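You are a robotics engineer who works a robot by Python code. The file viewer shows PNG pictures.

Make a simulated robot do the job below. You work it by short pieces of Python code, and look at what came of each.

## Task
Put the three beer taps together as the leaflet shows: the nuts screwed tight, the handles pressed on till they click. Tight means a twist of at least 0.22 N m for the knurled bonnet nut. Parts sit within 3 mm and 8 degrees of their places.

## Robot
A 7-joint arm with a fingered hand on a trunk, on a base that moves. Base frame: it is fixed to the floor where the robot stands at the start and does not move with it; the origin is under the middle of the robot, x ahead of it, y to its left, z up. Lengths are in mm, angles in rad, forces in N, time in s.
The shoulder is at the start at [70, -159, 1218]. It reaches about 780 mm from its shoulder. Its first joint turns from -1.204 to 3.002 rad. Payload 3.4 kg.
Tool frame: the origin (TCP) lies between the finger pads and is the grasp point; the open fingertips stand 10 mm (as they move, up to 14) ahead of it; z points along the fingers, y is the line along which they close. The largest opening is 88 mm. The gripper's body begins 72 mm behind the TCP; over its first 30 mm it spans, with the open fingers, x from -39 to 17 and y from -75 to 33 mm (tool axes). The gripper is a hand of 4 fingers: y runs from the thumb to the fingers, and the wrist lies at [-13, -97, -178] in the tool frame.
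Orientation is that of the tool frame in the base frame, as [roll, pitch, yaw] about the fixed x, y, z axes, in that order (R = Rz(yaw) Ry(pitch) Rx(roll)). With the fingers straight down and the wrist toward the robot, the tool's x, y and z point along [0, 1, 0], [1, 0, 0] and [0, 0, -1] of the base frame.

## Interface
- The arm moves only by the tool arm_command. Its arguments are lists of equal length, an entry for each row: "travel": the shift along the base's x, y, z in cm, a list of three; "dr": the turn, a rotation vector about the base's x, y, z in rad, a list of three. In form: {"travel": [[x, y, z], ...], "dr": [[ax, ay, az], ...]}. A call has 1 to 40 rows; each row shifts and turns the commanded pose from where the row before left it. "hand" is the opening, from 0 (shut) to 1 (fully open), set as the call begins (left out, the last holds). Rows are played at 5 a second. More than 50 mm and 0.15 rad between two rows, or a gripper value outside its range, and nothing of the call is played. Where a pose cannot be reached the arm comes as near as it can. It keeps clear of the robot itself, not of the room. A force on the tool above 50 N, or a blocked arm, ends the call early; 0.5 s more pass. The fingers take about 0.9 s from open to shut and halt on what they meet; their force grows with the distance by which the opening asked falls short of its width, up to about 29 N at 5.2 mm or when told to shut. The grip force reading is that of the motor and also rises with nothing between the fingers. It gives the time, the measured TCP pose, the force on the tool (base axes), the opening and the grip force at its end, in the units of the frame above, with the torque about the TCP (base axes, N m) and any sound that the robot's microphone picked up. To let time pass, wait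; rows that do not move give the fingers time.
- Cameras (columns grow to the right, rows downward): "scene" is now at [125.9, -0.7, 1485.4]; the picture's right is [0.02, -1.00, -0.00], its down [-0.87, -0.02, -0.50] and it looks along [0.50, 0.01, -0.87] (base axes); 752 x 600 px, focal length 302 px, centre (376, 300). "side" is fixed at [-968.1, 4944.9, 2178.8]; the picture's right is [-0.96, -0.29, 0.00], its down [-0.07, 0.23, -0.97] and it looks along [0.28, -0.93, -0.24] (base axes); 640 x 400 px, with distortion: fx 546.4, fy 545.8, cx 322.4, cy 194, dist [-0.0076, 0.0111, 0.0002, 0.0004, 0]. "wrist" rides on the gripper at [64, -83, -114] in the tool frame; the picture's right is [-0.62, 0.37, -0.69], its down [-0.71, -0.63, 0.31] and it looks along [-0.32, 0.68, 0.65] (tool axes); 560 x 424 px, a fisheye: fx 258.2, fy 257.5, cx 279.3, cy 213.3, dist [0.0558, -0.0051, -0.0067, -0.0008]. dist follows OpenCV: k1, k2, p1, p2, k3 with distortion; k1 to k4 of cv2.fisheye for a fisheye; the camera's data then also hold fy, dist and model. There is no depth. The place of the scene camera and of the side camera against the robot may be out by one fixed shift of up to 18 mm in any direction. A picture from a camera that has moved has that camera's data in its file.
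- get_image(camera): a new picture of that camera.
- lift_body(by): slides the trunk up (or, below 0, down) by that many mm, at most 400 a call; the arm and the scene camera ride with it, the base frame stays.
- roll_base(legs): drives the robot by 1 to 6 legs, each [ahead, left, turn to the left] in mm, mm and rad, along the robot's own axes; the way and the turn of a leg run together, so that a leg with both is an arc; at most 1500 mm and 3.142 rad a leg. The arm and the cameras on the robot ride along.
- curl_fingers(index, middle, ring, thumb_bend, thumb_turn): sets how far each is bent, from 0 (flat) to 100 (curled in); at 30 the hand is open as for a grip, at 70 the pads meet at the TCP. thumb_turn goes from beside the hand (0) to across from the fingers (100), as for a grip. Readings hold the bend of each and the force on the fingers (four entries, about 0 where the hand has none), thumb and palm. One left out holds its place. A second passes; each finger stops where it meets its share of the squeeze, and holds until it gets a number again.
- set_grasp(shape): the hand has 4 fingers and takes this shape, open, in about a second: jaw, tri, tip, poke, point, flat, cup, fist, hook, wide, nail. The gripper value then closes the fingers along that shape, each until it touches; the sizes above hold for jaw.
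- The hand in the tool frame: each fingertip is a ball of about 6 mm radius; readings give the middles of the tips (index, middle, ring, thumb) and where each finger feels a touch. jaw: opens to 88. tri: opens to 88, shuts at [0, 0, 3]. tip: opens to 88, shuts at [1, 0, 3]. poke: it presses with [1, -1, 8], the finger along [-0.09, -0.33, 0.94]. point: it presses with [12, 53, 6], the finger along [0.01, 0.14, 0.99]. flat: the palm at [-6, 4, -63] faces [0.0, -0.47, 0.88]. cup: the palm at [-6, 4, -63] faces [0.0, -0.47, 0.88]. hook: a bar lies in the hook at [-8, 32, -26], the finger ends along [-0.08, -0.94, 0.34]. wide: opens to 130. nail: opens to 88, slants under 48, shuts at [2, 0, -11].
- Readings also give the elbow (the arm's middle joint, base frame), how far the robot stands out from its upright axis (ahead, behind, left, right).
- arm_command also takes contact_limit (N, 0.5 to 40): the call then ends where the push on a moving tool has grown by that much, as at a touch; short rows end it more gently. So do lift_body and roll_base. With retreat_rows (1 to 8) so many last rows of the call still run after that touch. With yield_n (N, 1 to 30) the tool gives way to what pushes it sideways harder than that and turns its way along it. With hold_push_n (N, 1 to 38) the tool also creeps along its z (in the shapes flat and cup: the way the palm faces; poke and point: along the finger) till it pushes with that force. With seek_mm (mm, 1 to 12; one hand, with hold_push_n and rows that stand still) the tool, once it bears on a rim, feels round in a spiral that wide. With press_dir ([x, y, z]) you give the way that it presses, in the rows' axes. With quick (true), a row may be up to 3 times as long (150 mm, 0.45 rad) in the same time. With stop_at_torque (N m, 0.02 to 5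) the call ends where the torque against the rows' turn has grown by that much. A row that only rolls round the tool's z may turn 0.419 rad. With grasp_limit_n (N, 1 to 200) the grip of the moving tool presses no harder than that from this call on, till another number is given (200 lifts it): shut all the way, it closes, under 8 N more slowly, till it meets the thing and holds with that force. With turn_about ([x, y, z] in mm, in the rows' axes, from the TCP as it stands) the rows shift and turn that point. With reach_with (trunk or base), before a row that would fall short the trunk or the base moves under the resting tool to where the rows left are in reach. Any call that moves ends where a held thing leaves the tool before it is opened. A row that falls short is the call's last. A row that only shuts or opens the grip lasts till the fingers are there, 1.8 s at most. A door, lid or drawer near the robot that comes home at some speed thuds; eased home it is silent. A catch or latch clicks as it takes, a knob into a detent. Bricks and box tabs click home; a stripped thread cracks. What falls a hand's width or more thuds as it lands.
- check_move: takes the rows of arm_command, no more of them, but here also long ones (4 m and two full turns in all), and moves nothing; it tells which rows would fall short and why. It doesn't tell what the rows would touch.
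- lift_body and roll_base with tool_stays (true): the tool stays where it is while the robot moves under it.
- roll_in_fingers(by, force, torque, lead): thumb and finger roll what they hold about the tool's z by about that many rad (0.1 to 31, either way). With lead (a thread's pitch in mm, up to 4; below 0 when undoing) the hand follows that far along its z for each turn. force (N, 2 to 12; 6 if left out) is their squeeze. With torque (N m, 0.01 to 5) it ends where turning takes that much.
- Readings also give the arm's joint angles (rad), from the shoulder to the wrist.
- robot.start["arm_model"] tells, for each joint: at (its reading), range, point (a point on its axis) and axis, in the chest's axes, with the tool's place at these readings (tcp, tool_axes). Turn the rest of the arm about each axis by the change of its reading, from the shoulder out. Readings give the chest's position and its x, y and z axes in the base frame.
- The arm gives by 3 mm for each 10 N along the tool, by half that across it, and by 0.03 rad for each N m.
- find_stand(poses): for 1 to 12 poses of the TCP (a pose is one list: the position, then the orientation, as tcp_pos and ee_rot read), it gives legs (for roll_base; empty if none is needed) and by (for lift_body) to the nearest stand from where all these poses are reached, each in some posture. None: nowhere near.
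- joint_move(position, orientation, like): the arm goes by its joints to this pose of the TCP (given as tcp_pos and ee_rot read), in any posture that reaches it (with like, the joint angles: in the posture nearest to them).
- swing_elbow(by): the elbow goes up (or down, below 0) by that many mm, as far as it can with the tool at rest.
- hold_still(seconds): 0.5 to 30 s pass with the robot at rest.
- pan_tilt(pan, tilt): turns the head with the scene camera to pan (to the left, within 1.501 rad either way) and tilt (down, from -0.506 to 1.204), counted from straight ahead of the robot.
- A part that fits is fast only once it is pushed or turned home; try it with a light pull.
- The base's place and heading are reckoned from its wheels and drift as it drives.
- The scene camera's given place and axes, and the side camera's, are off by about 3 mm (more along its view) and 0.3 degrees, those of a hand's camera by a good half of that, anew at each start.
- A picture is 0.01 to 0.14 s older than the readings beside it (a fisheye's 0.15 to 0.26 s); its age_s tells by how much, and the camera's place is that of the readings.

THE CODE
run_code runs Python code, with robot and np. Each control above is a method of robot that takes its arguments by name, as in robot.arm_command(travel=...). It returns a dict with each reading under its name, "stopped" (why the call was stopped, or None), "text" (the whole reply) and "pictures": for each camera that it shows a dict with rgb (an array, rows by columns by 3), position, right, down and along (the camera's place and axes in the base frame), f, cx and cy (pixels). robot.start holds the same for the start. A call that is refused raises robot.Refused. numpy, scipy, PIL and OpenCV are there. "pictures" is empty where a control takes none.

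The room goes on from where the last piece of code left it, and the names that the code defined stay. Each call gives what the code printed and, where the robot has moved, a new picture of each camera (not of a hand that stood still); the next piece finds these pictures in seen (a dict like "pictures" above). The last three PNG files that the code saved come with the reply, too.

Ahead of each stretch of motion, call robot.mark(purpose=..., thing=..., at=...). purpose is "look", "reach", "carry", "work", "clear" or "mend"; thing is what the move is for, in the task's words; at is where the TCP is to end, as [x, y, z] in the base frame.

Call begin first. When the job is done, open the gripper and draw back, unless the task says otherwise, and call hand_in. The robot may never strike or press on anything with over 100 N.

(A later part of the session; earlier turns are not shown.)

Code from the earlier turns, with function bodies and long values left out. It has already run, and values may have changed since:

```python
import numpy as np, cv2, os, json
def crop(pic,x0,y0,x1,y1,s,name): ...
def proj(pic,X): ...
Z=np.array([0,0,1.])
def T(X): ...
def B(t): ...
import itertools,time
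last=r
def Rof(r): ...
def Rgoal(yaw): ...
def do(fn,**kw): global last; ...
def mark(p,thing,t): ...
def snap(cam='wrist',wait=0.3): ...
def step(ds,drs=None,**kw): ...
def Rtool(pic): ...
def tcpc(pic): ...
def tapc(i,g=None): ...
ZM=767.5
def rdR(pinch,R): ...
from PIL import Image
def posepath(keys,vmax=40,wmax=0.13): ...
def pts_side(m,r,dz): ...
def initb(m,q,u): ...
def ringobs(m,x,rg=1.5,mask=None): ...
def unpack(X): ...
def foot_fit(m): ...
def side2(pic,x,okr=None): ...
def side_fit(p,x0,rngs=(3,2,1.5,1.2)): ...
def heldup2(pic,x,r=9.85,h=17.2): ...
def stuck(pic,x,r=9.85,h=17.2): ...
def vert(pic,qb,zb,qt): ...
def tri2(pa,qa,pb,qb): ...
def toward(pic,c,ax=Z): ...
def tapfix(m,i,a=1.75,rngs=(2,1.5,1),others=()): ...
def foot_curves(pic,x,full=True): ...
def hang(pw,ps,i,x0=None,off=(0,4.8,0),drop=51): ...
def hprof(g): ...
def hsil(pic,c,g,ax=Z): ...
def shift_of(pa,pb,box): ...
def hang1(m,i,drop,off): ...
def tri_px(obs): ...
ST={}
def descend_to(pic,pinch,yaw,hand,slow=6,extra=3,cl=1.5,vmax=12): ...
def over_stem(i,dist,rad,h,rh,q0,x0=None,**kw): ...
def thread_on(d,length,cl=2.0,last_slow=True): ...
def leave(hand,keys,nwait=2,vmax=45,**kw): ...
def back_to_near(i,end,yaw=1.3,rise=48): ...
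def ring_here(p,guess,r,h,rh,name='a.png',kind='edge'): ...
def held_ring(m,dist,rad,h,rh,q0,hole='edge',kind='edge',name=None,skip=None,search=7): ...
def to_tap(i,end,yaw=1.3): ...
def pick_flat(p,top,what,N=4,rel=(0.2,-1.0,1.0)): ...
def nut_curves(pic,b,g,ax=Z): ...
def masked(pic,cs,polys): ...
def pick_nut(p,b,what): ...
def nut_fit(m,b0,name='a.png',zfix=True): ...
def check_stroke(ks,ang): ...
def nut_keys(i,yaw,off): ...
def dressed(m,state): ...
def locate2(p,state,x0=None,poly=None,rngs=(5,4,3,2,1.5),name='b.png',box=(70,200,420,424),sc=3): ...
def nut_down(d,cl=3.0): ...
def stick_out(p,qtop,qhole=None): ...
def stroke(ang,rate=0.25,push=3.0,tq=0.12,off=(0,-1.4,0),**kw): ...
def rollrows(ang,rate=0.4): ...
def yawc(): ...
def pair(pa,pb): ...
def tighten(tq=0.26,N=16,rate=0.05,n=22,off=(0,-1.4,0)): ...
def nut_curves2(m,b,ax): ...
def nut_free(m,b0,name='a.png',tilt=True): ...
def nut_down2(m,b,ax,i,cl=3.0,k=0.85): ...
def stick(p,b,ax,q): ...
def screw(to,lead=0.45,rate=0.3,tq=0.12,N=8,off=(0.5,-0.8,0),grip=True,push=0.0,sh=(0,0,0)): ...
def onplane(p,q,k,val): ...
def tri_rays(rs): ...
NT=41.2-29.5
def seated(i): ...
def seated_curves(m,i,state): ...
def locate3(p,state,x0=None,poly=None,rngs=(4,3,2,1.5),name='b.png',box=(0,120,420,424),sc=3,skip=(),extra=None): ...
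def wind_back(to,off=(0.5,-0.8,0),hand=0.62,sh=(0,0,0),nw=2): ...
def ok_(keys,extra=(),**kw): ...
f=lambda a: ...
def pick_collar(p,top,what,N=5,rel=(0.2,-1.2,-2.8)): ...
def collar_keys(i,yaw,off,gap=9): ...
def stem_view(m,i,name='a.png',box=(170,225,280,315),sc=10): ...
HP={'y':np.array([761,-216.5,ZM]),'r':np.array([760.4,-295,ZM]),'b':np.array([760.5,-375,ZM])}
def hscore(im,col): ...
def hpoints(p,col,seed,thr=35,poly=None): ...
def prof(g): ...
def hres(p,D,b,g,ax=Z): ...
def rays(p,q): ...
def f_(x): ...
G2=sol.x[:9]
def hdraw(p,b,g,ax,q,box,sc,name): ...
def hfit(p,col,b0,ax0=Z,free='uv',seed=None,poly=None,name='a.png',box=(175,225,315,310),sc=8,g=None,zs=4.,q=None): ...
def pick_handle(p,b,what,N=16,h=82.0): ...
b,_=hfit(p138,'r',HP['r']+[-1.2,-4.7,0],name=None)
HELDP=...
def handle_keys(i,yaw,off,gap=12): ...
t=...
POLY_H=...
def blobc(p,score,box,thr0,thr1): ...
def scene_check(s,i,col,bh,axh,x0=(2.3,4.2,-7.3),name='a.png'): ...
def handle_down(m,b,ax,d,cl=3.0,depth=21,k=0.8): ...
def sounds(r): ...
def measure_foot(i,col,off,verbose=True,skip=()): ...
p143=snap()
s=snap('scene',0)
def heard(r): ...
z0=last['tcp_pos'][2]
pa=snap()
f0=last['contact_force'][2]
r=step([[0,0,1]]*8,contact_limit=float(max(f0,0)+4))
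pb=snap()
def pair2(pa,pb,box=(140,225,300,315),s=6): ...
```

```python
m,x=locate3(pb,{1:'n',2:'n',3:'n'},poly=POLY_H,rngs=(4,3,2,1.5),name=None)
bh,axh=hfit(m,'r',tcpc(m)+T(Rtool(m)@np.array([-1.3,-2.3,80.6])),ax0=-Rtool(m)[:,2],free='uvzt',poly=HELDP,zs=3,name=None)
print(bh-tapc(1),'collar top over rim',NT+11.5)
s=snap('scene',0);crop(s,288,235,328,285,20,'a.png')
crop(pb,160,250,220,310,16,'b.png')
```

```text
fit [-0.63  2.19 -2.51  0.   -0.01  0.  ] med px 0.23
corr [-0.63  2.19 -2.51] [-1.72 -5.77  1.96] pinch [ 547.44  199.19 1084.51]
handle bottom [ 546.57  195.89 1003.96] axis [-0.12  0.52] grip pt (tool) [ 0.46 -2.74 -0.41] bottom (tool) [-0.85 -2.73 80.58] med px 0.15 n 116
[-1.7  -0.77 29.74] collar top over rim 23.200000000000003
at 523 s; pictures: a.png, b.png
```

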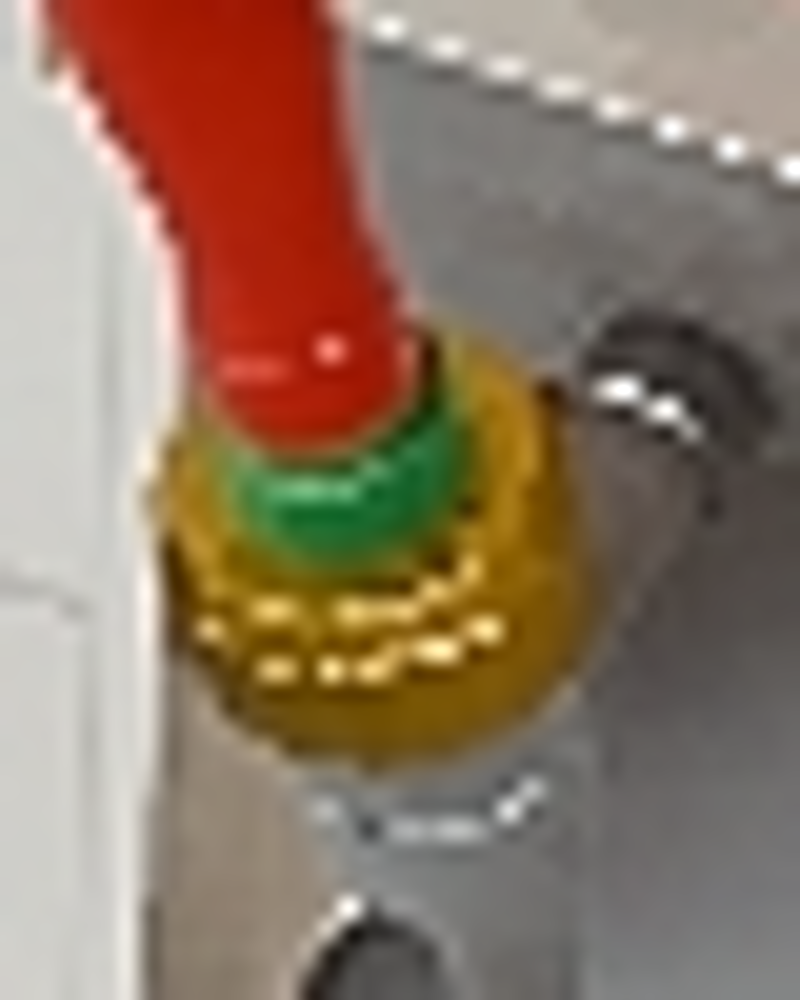

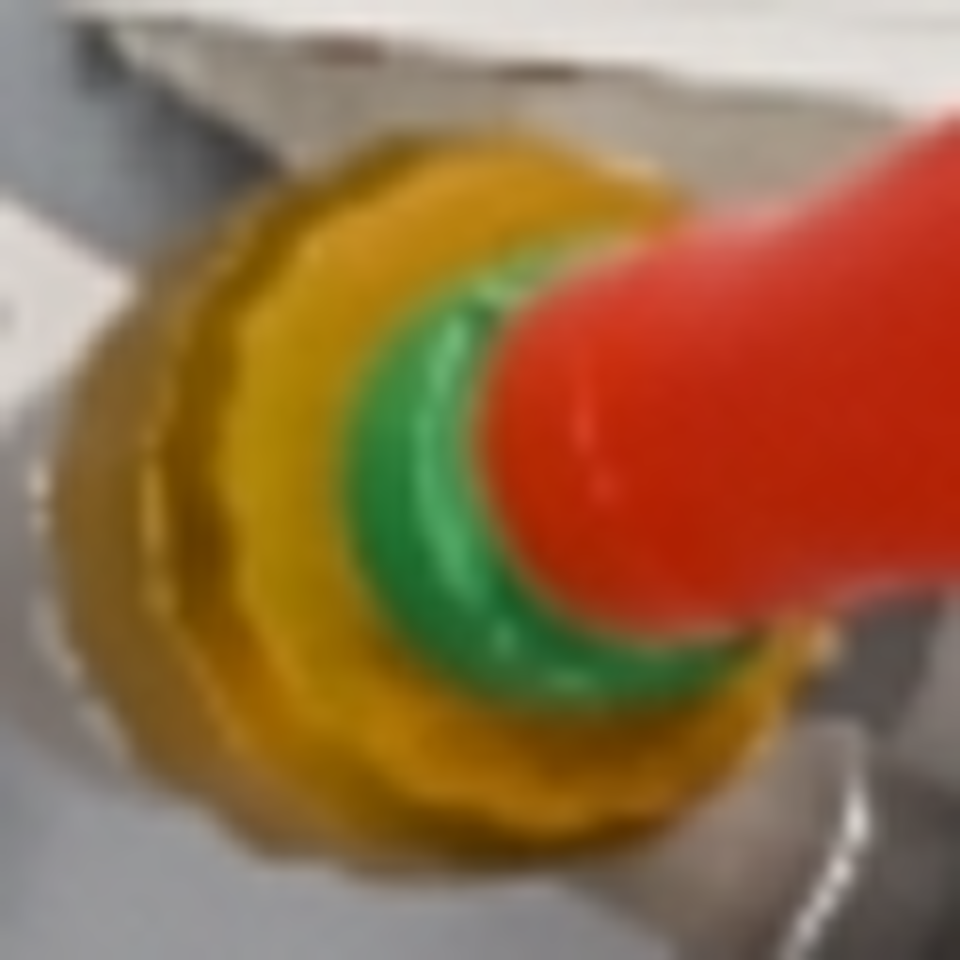

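```python
HP['b']=np.array([759.5,-378.3,ZM]);HP['y']=np.array([759.0,-220.6,ZM])
P0=T(last['tcp_pos']);y0=yawc();yw=1.35
end=rdR(HP['b']+[0,1.8,96.4+20],Rgoal(yw))
keys=[(P0+[0,0,22],y0,0),(P0+[1,-16,42],y0,0),((562,50,1118),yw,0),((615,-150,1052),yw,0),((705,-305,965),yw,0),(end+[-10,12,28],yw,0),(end,yw,0)]
t,PP=ok_(keys,extra=[[0,0,-36]],vmax=45);print(t);assert t.startswith('every')
mark('reach','blue handle',end)
leave(0.52,keys)
p144=snap(wait=0.7)
b,_=hfit(p144,'b',HP['b'],box=(160,230,290,315));bz,_=hfit(p144,'b',b,free='uvz',zs=10,name=None)
```

```text
would fall short: row 19 (row 19: the arm is stretched; short by 13.0 mm and 0.0 rad; the last pose is in reach with the trunk moved by -50.0 mm; with reach_with the robot looks for a place from which
Traceback (most recent call last):
  File "code239", line 5, in <module>
    t,PP=ok_(keys,extra=[[0,0,-36]],vmax=45);print(t);assert t.startswith('every')
                                                             ~~~~~~~~~~~~^^^^^^^^^
AssertionError
at 523 s; pictures: scene, wrist, side
```

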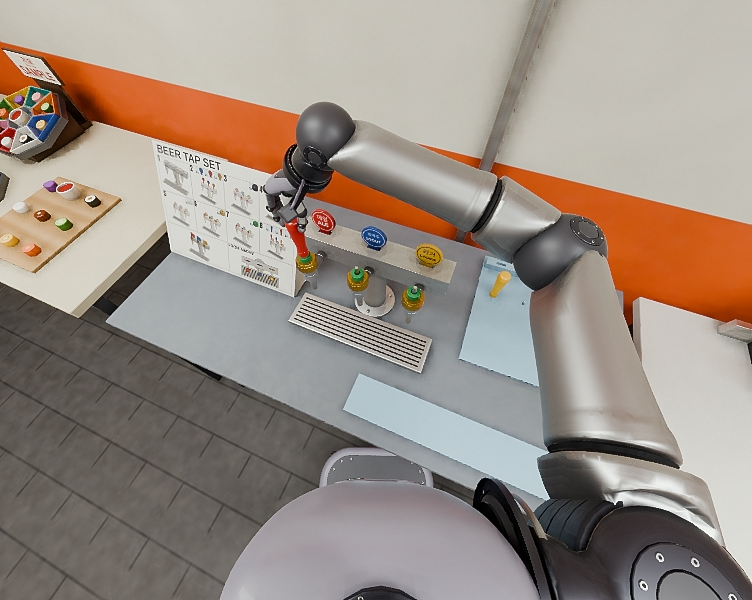

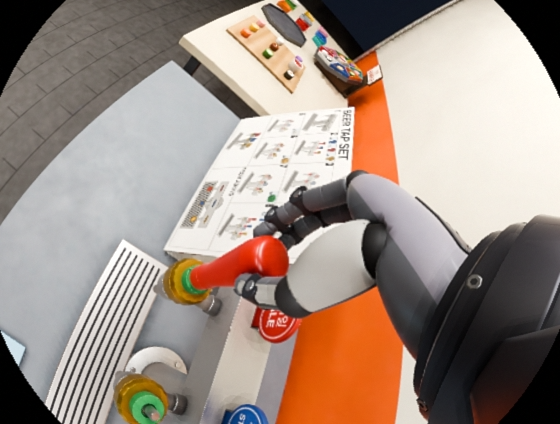

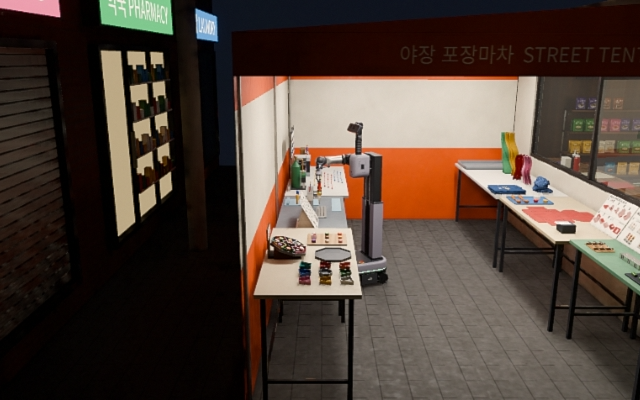

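```python
yw=0.8;f=lambda a:y0+a*(yw-y0)
end=rdR(HP['b']+T(Rgoal(yw)@np.array([0,1.8,0]))+[0,0,96.4+20],Rgoal(yw))
keys=[(P0+[0,0,22],y0,0),(P0+[1,-16,42],y0,0),((562,50,1118),f(.2),0),((615,-150,1052),f(.55),0),((705,-305,965),f(.87),0),(end+[-10,12,28],f(.98),0),(end,yw,0)]
t,PP=ok_(keys,extra=[[0,0,-40]],vmax=45);print(t);assert t.startswith('every')
mark('reach','blue handle',end)
leave(0.52,keys)
p144=snap(wait=0.7)
b,_=hfit(p144,'b',HP['b'],box=(160,230,290,315));bz,_=hfit(p144,'b',b,free='uvz',zs=10,name=None)
```

```text
every row is in reach
[[548.0, 196.0, 1086.0], [548.0, 197.0, 1104.0], [550.0, 175.0, 1132.0], [553.0, 132.0, 1141.0], [557.0, 89.0, 1131.0], [562.0, 46.0, 1117.0], [569.0, 4.0, 1103.0], [578.0, -38.0, 1090.0], [589.0, -79.0, 1078.0], [603.0, -120.0, 1064.0], [619.0, -159.0, 1048.0], [637.0, -195.0, 1030.0], [656.0, -230.0, 1010.0], [678.0, -264.0, 989.0], [700.0, -298.0, 969.0], [723.0, -331.0, 950.0], [745.0, -360.0, 924.0], [755.0, -374.0, 900.0], [760.0, -379.0, 886.0]]
t528.2 T [ 760.77 -382.65  887.6 ] yaw 0.809 tilt [0.0, 0.002] F [0.63 0.02 0.6 ] M [-0.05, 0.02, 0.02] open 45.6 grip 0.1 [0.0, 0.0, 0.0, 0.0, 0.0, 0.0] stop: None
   | joints allow a turn about the tool's z of: [0.349, -0.524]
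handle bottom [ 760.25 -378.51  767.5 ] axis [0. 0.] grip pt (tool) [ 1.9   2.6  36.05] bottom (tool) [  1.66   2.39 117.06] med px 0.13 n 151
handle bottom [ 759.68 -378.61  768.29] axis [0. 0.] grip pt (tool) [ 2.25  2.14 35.26] bottom (tool) [  2.01   1.92 116.27] med px 0.11 n 151
at 528 s; pictures: scene, wrist, side, a.png
```

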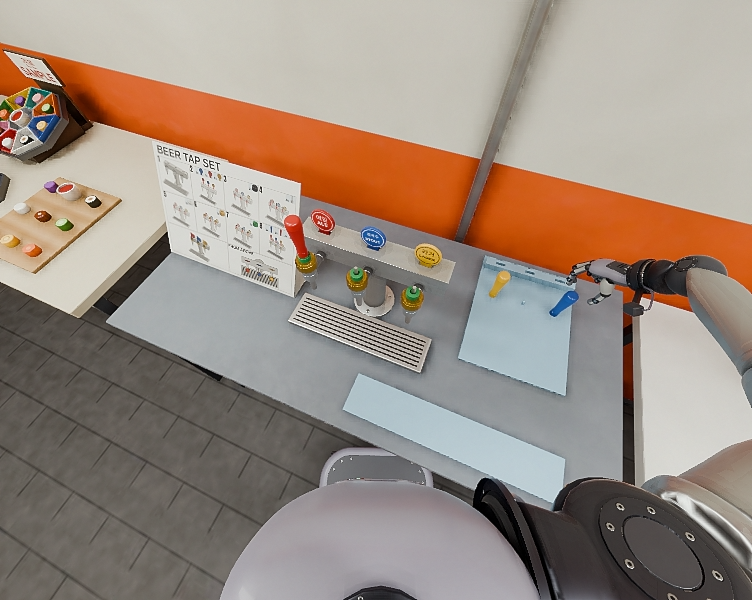

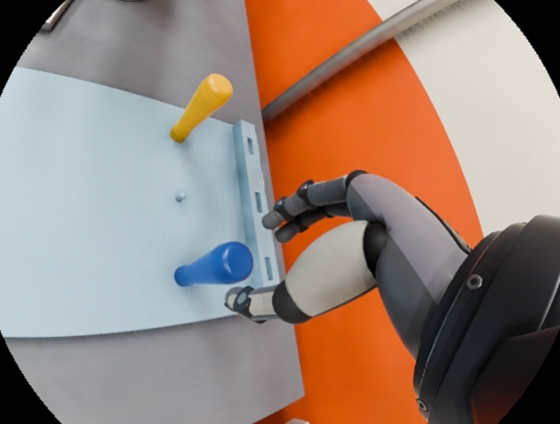

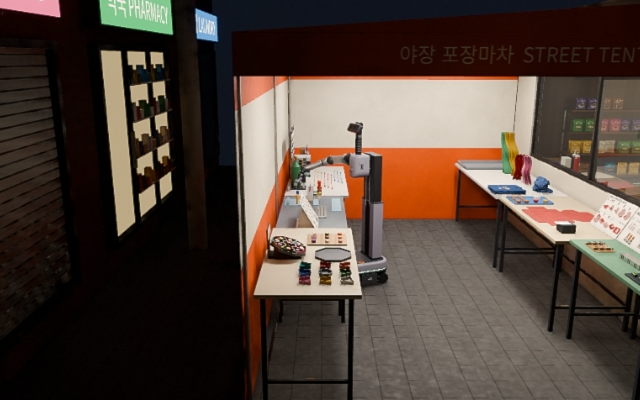

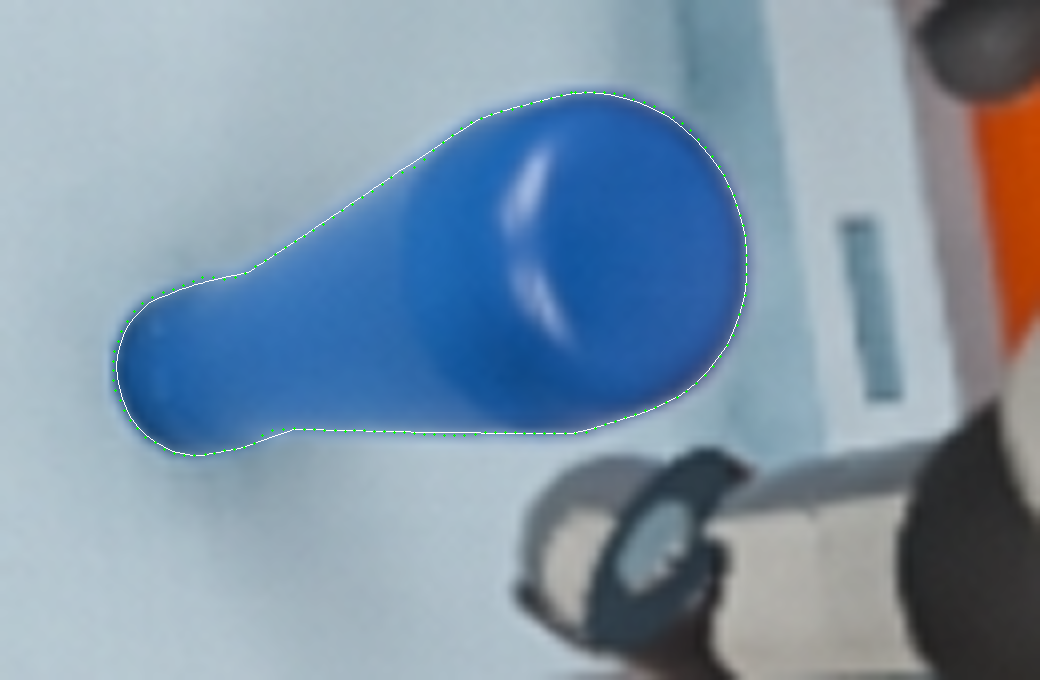

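```python
pick_handle(p144,(b+bz)/2,'blue handle')
p145=snap()
b1,ax1=hfit(p145,'b',tcpc(p145)+T(Rtool(p145)@np.array([0,-2,81.])),free='uvzt',poly=HELDP,zs=3)
offb=Rtool(p145).T@B(b1-tcpc(p145))
ks=handle_keys(2,1.35,np.array([0,-2,offb[2]]),gap=8);P0=T(last['tcp_pos']);y0=yawc()
ks[0]=(P0+[0,0,35],y0,0);ks[1]=((690,-315,970),y0+.15,0);ks[2]=((592,-165,1083),1.22,0);ks[3]=((553,-30,1128),1.33,0)
t,PP=ok_(ks,extra=[[0,0,-14]]*2,vmax=40);print(t,PP.round(0).tolist())
```

```text
t529.8 T [ 762.02 -374.45  851.8 ] yaw 0.809 tilt [0.0, 0.002] F [-0.29  0.09  0.2 ] M [0.0, 0.02, 0.01] open 45.6 grip 0.1 [0.1, 0.0, 0.0, 0.0, 0.1, 0.0] stop: None
   | joints allow a turn about the tool's z of: [0.349, -0.349]
t531.7 T [ 762.01 -375.5   852.4 ] yaw 0.809 tilt [-0.0, 0.001] F [0.32 0.01 0.2 ] M [0.0, 0.01, 0.03] open 23.7 grip 11.3 [3.5, 5.6, 0.0, 0.0, 9.2, 0.1] stop: None
   | mean force: [-0.02, -0.18, 0.13]
   | touch: [[4.9, 12.1, 3.9], [-6.7, 14.9, 3.8], -, [-0.4, -15.1, 3.0]]
   | joints allow a turn about the tool's z of: [0.349, -0.349]
   tips [[6.9, 15.3, 2.7], [-7.8, 18.1, 3.0], [-20.8, -5.7, -50.5], [0.4, -18.9, 2.6]]
handle bottom [ 759.9  -376.91  768.11] axis [1.58 0.33] grip pt (tool) [-2.17 -1.55  0.17] bottom (tool) [-1.1  -3.55 81.14] med px 0.17 n 127
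every row is in reach [[762.0, -375.0, 852.0], [763.0, -376.0, 868.0], [759.0, -373.0, 899.0], [740.0, -358.0, 930.0], [714.0, -337.0, 952.0], [689.0, -314.0, 971.0], [665.0, -289.0, 992.0], [645.0, -263.0, 1013.0], [626.0, -236.0, 1036.0], [611.0, -206.0, 1057.0], [596.0, -175.0, 1077.0], [583.0, -142.0, 1095.0], [571.0, -107.0, 1109.0], [561.0, -71.0, 1120.0], [553.0, -32.0, 1128.0], [549.0, 7.0, 1131.0], [547.0, 46.0, 1125.0], [547.0, 70.0, 1114.0], [547.0, 81.0, 1107.0]]
at 532 s; pictures: scene, wrist, side, a.png
```

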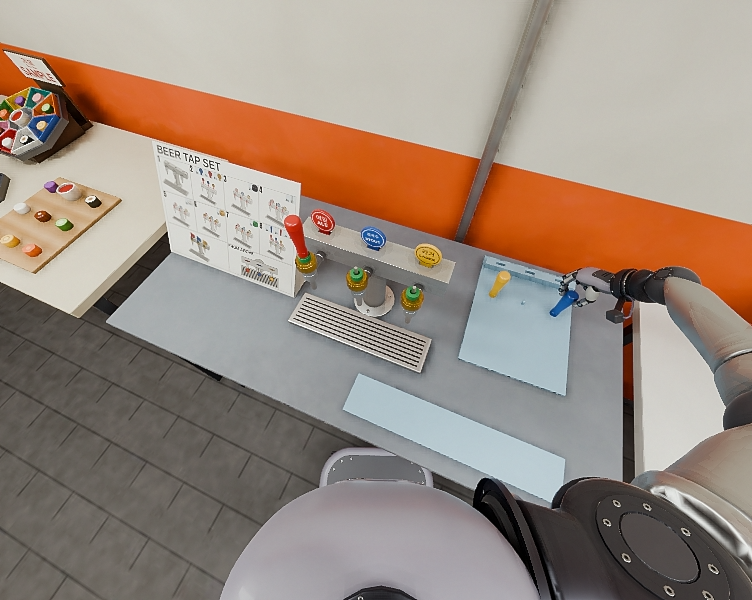

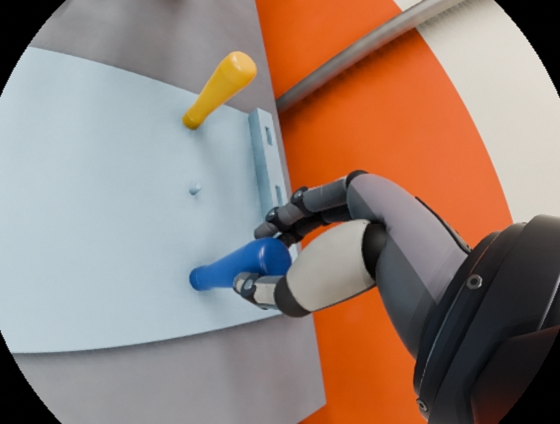

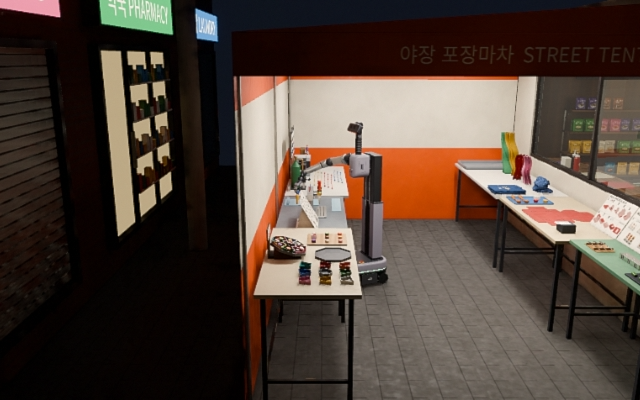

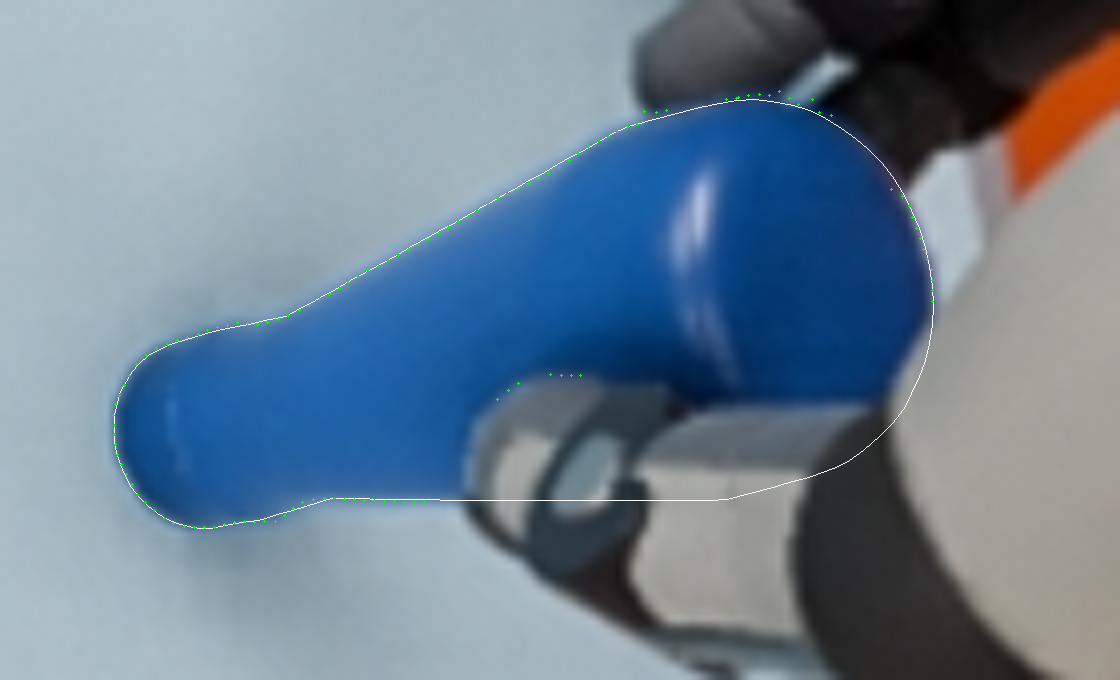

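```python
ks=handle_keys(2,1.35,np.array([-1,-3,offb[2]]),gap=8)
ks[0]=(P0+[-1,0,33],y0,0);ks[1]=((690,-315,970),y0+.15,0);ks[2]=((592,-165,1083),1.22,0);ks[3]=((553,-30,1128),1.33,0)
ks=[(P0+[0,0,16],y0,0)]+ks
tr,dr,PP=posepath(ks,vmax=40);print(PP[:4].round(1).tolist())
t=robot.check_move(travel=tr,dr=dr)['text'];assert t.startswith('every'),t
mark('carry','blue handle to tap 2',ks[-1][0]+[0,0,-22])
do('arm_command',travel=tr,dr=dr)
time.sleep(0.5)
p146,m,bh,axh,d,ds=measure_foot(2,'b',offb,skip=(1,))
```

```text
[[762.0, -375.5, 852.4], [762.0, -375.5, 868.3], [757.6, -373.5, 899.4], [738.2, -358.5, 930.1]]
t535.9 T [ 546.37   81.73 1108.1 ] yaw 1.349 tilt [0.0, 0.002] F [ 0.43  0.39 -0.4 ] M [0.03, -0.01, -0.01] open 22.0 grip 10.8 [4.1, 6.3, 0.0, 0.0, 9.6, 0.0] stop: None
   | touch: [[4.6, 11.3, 2.9], [-7.4, 15.5, 3.7], -, [-0.4, -15.1, 2.4]]
   | joints allow a turn about the tool's z of: [3.142, -2.793]
fit [-0.15  0.34 -0.1   0.   -0.    0.  ] med px 0.21
corr [-0.15  0.34 -0.1 ] [ 0.89 -1.25  1.15] pinch [ 544.6    85.13 1105.91]
handle bottom [553.05  89.44 989.83] axis [25.43 28.73] grip pt (tool) [-33.49  53.43  56.04] bottom (tool) [ -7.28   5.8  116.08] med px 0.33 n 141
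foot to stem top [-6.64 -6.99 25.65]
scene
at 536 s; pictures: scene, wrist, side, c.png, b.png
```

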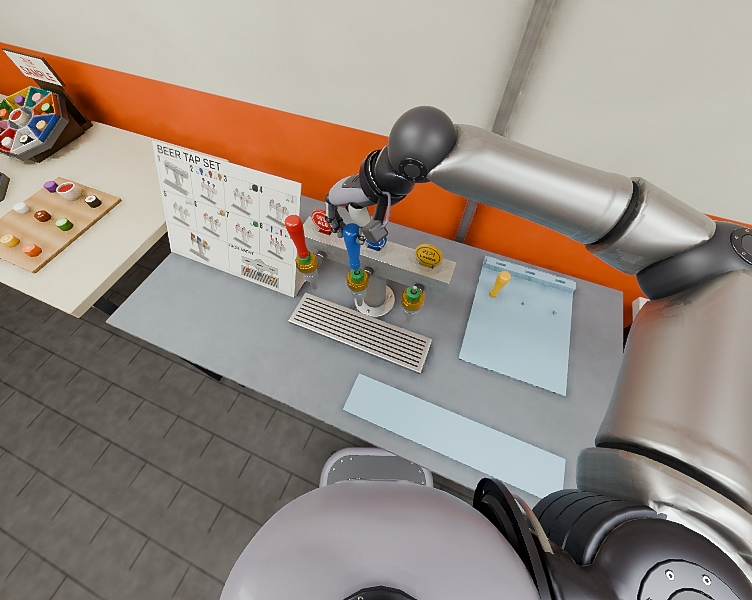

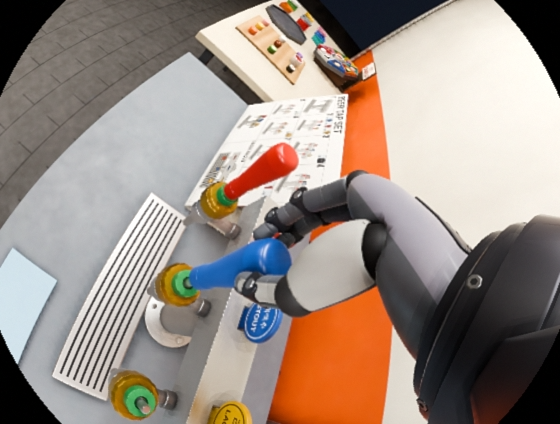

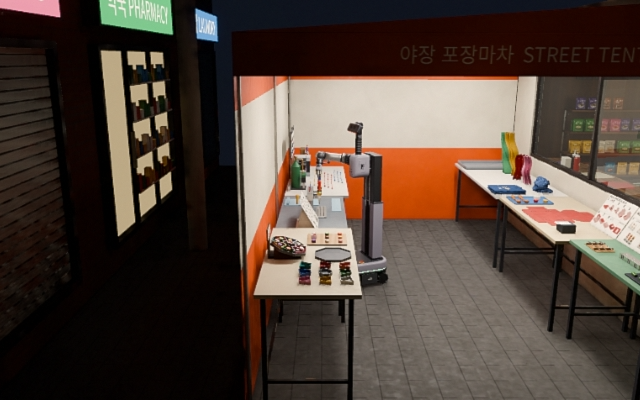

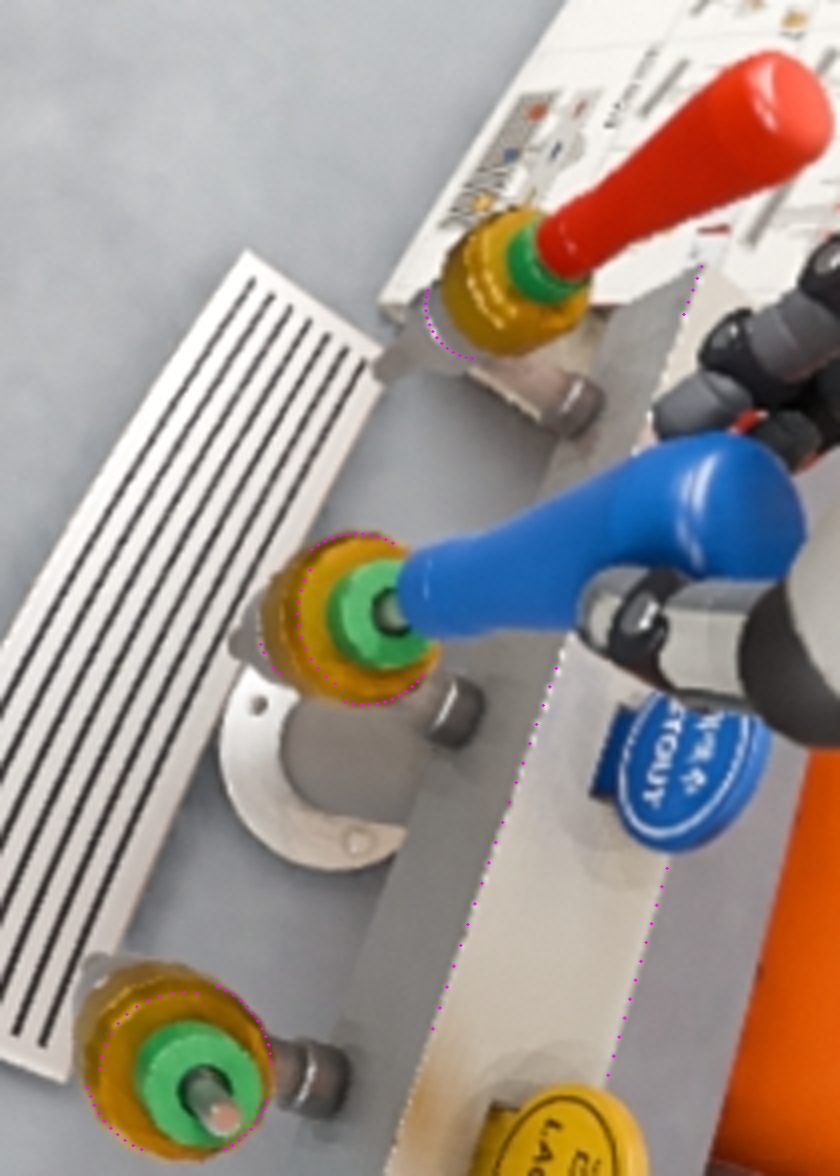

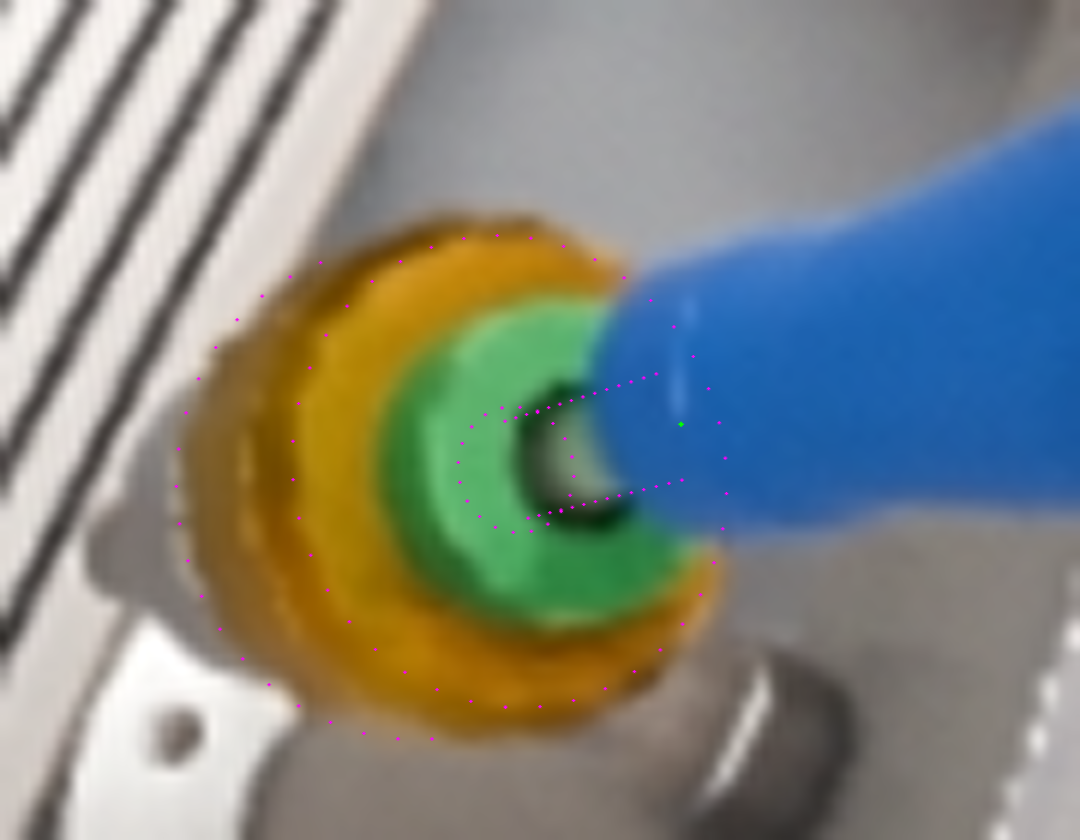

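```python
HELDP=np.array([[226,292],[229,278],[240,270],[258,270],[276,273],[286,270],[295,262],[297,247],[284,245],[276,232],[268,232],[262,238],[251,238],[252,220],[275,196],[300,178],[356,166],[420,194],[478,240],[560,205],[560,424],[408,424],[410,350],[376,292],[300,326],[258,318],[230,304]],np.int32)
def hheld(m,col,off,top=(-1.5,-2,0),name=None):
    R=Rtool(m);b0=tcpc(m)+T(R@np.array(off));ax=R@(np.array(top)-np.array(off));ax/=np.linalg.norm(ax)
    q=hpoints(m,col,proj(m,B(b0)+ax*45),poly=HELDP);q=q[np.abs(hres(m,rays(m,q),b0,G2,ax))<5]
    return hfit(m,col,b0,ax0=ax,free='uvzt',zs=2,name=name,q=q)
def measure_foot(i,col,off,skip=(),p=None):
    p=snap(wait=0.6) if p is None else p;s=snap('scene',0)
    m,x=locate3(p,{1:'n',2:'n',3:'n'},poly=POLY_H,box=(90,130,300,424),sc=4,rngs=(4,3,2,1.5),name=None,skip=skip)
    bh,axh=hheld(m,col,off,name='c.png')
    d=ST[i]-bh;print('foot to stem top',d);stem_view(m,i,box=(140,245,230,315),sc=12,name='b.png')
    try:ms,y,e1,e2=scene_check(s,i,col,bh,axh);ds=d-T(y[0]*e1+y[1]*e2);print('by the scene camera',ds)
    except Exception as e:print('scene',repr(e));ds=d
    return p,m,bh,axh,d,ds
p146,m,bh,axh,d,ds=measure_foot(2,'b',offb,skip=(1,))
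br,axr=hfit(m,'r',tapc(1)+[0,0,26],free='uvt',poly=POLY_H,name=None);print('red',br-tapc(1))
```

```text
fit [-0.21  0.35 -0.21  0.   -0.    0.  ] med px 0.21
corr [-0.21  0.35 -0.21] [ 0.79 -1.7   1.3 ] pinch [ 544.57   85.15 1105.83]
handle bottom [ 544.46   82.24 1024.37] axis [1.57 0.45] grip pt (tool) [-2.55 -1.75  0.49] bottom (tool) [-0.47 -3.04 81.44] med px 0.14 n 117
foot to stem top [ 1.95  0.21 -8.89]
cam [0.06 0.22] foot shift across -0.84 [ 0.47 -0.88  0.  ] up -0.69 [0.71 0.38 0.6 ] bias -0.2 42
by the scene camera [ 2.84 -0.27 -8.47]
handle bottom [ 548.25  197.39 1000.23] axis [0.19 1.04] grip pt (tool) [ 21.05 111.76  24.85] bottom (tool) [ 21.04 110.08 105.82] med px 0.21 n 138
red [-0.03  0.73 26.01]
at 536 s; pictures: c.png, b.png, a.png
```

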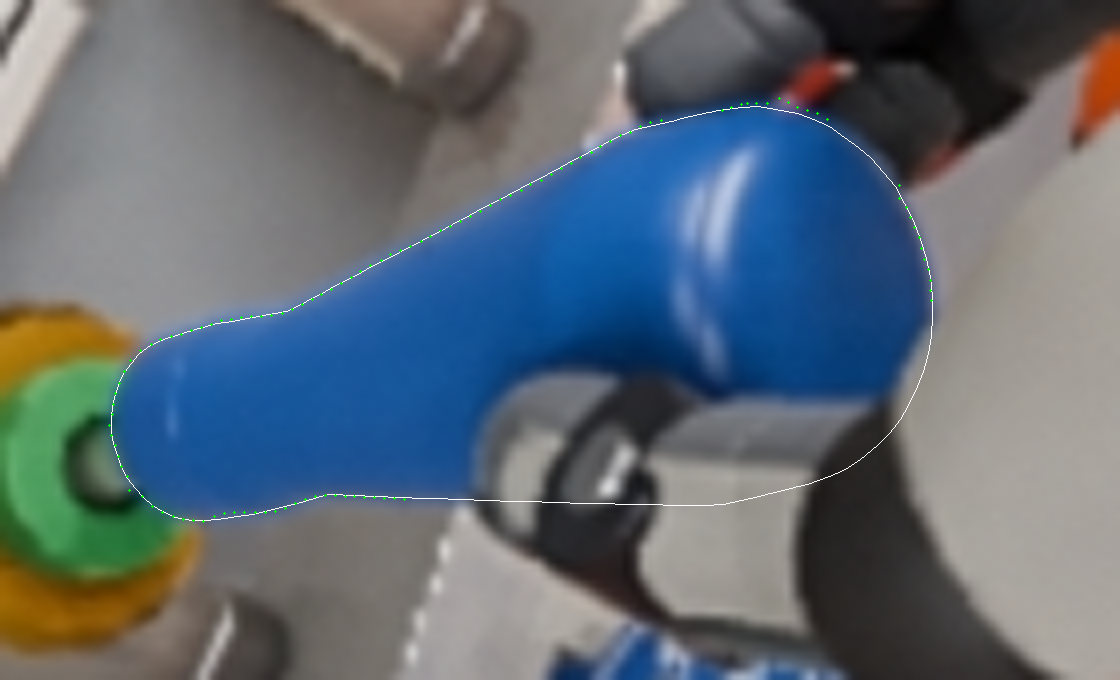

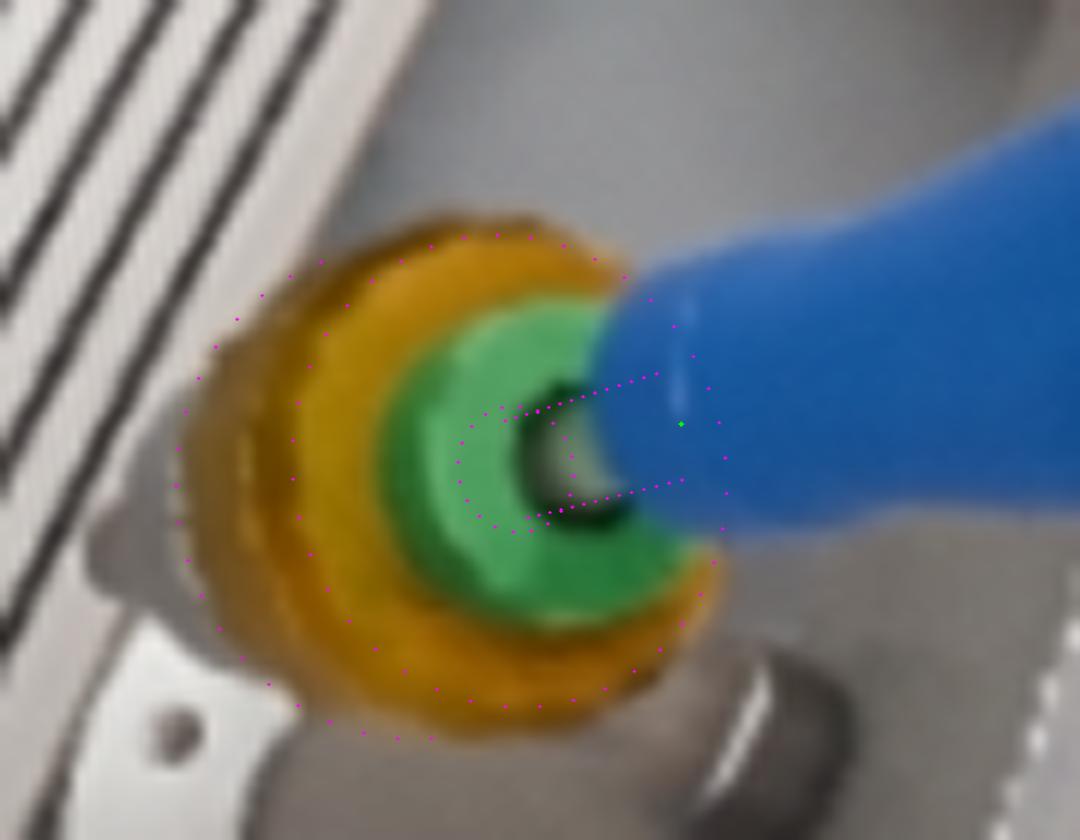

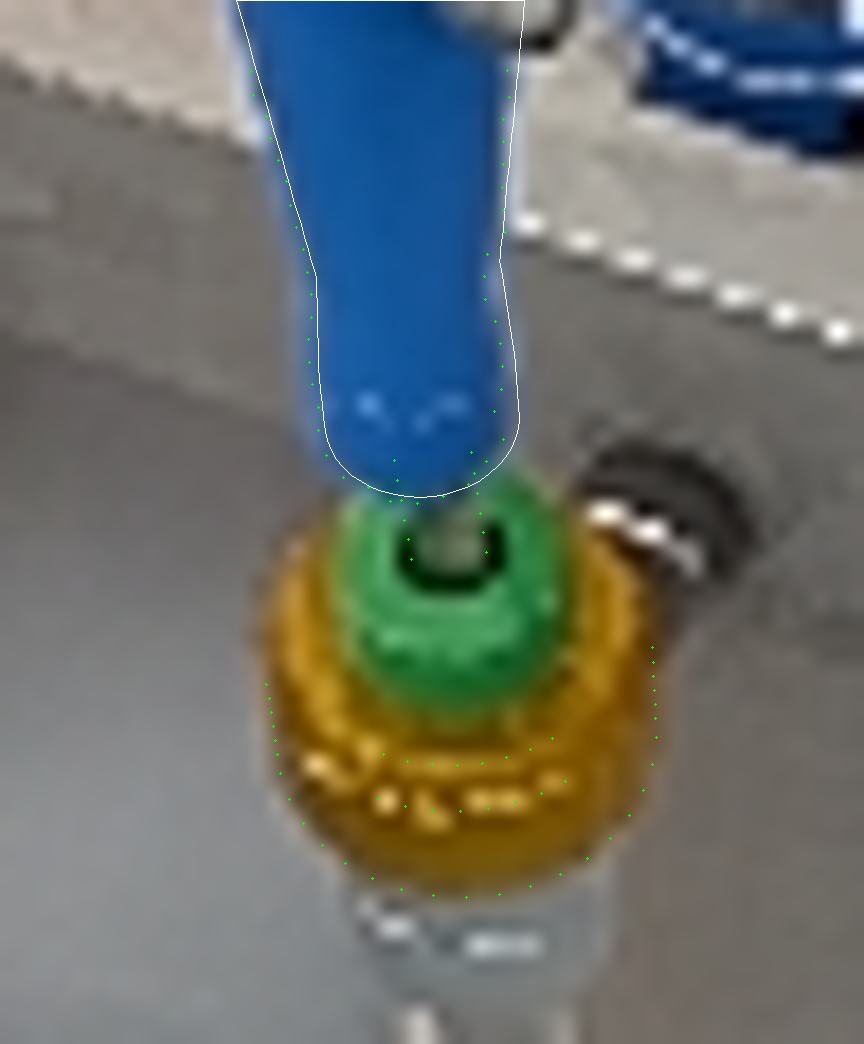

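```python
def handle_near(m,b,ax,d,left=2.5,k=0.8):
    rv=np.cross(ax,Z)*k;dz=d[2]+left;ta=B(b-tcpc(m))+Rof(last)@np.array([0.4,1.8,2.4])
    return step([[d[0]*.5,d[1]*.5,dz*.35],[d[0]*.4,d[1]*.4,dz*.4],[d[0]*.1,d[1]*.1,dz*.25]],[(rv*a).tolist() for a in(.5,.4,.1)],contact_limit=3,turn_about=ta.tolist())
handle_near(m,bh,axh,np.array([2.1,-0.15,-8.8]))
offb=Rtool(m).T@B(bh-tcpc(m))
p147,m,bh,axh,d,ds=measure_foot(2,'b',offb,skip=(1,))
```

```text
t537.1 T [ 547.02   82.16 1102.  ] yaw 1.351 tilt [0.018, 0.011] F [-0.02 -0.41 -0.8 ] M [-0.01, -0.02, -0.01] open 22.0 grip 11.3 [4.1, 6.3, 0.0, 0.0, 9.6, 0.0] stop: None
   | touch: [[5.1, 12.4, 2.1], [-7.5, 15.2, 3.6], -, [-1.1, -15.5, 3.2]]
   | joints allow a turn about the tool's z of: [3.142, -2.793]
fit [-0.03  0.73 -0.46  0.   -0.01 -0.  ] med px 0.21
corr [-0.03  0.73 -0.46] [ 0.81 -6.72 -0.12] pinch [ 545.48   85.1  1099.41]
handle bottom [ 547.08   83.14 1017.63] axis [ 0.49 -0.14] grip pt (tool) [-2.69 -1.62  0.82] bottom (tool) [-0.28 -2.99 81.77] med px 0.19 n 119
foot to stem top [-0.67 -0.69 -2.14]
cam [0.2  0.19] foot shift across 0.06 [ 0.47 -0.88  0.  ] up -1.06 [0.71 0.38 0.6 ] bias -0.14 40
by the scene camera [ 0.06 -0.23 -1.51]
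at 537 s; pictures: scene, wrist, side, c.png, b.png, a.png
```

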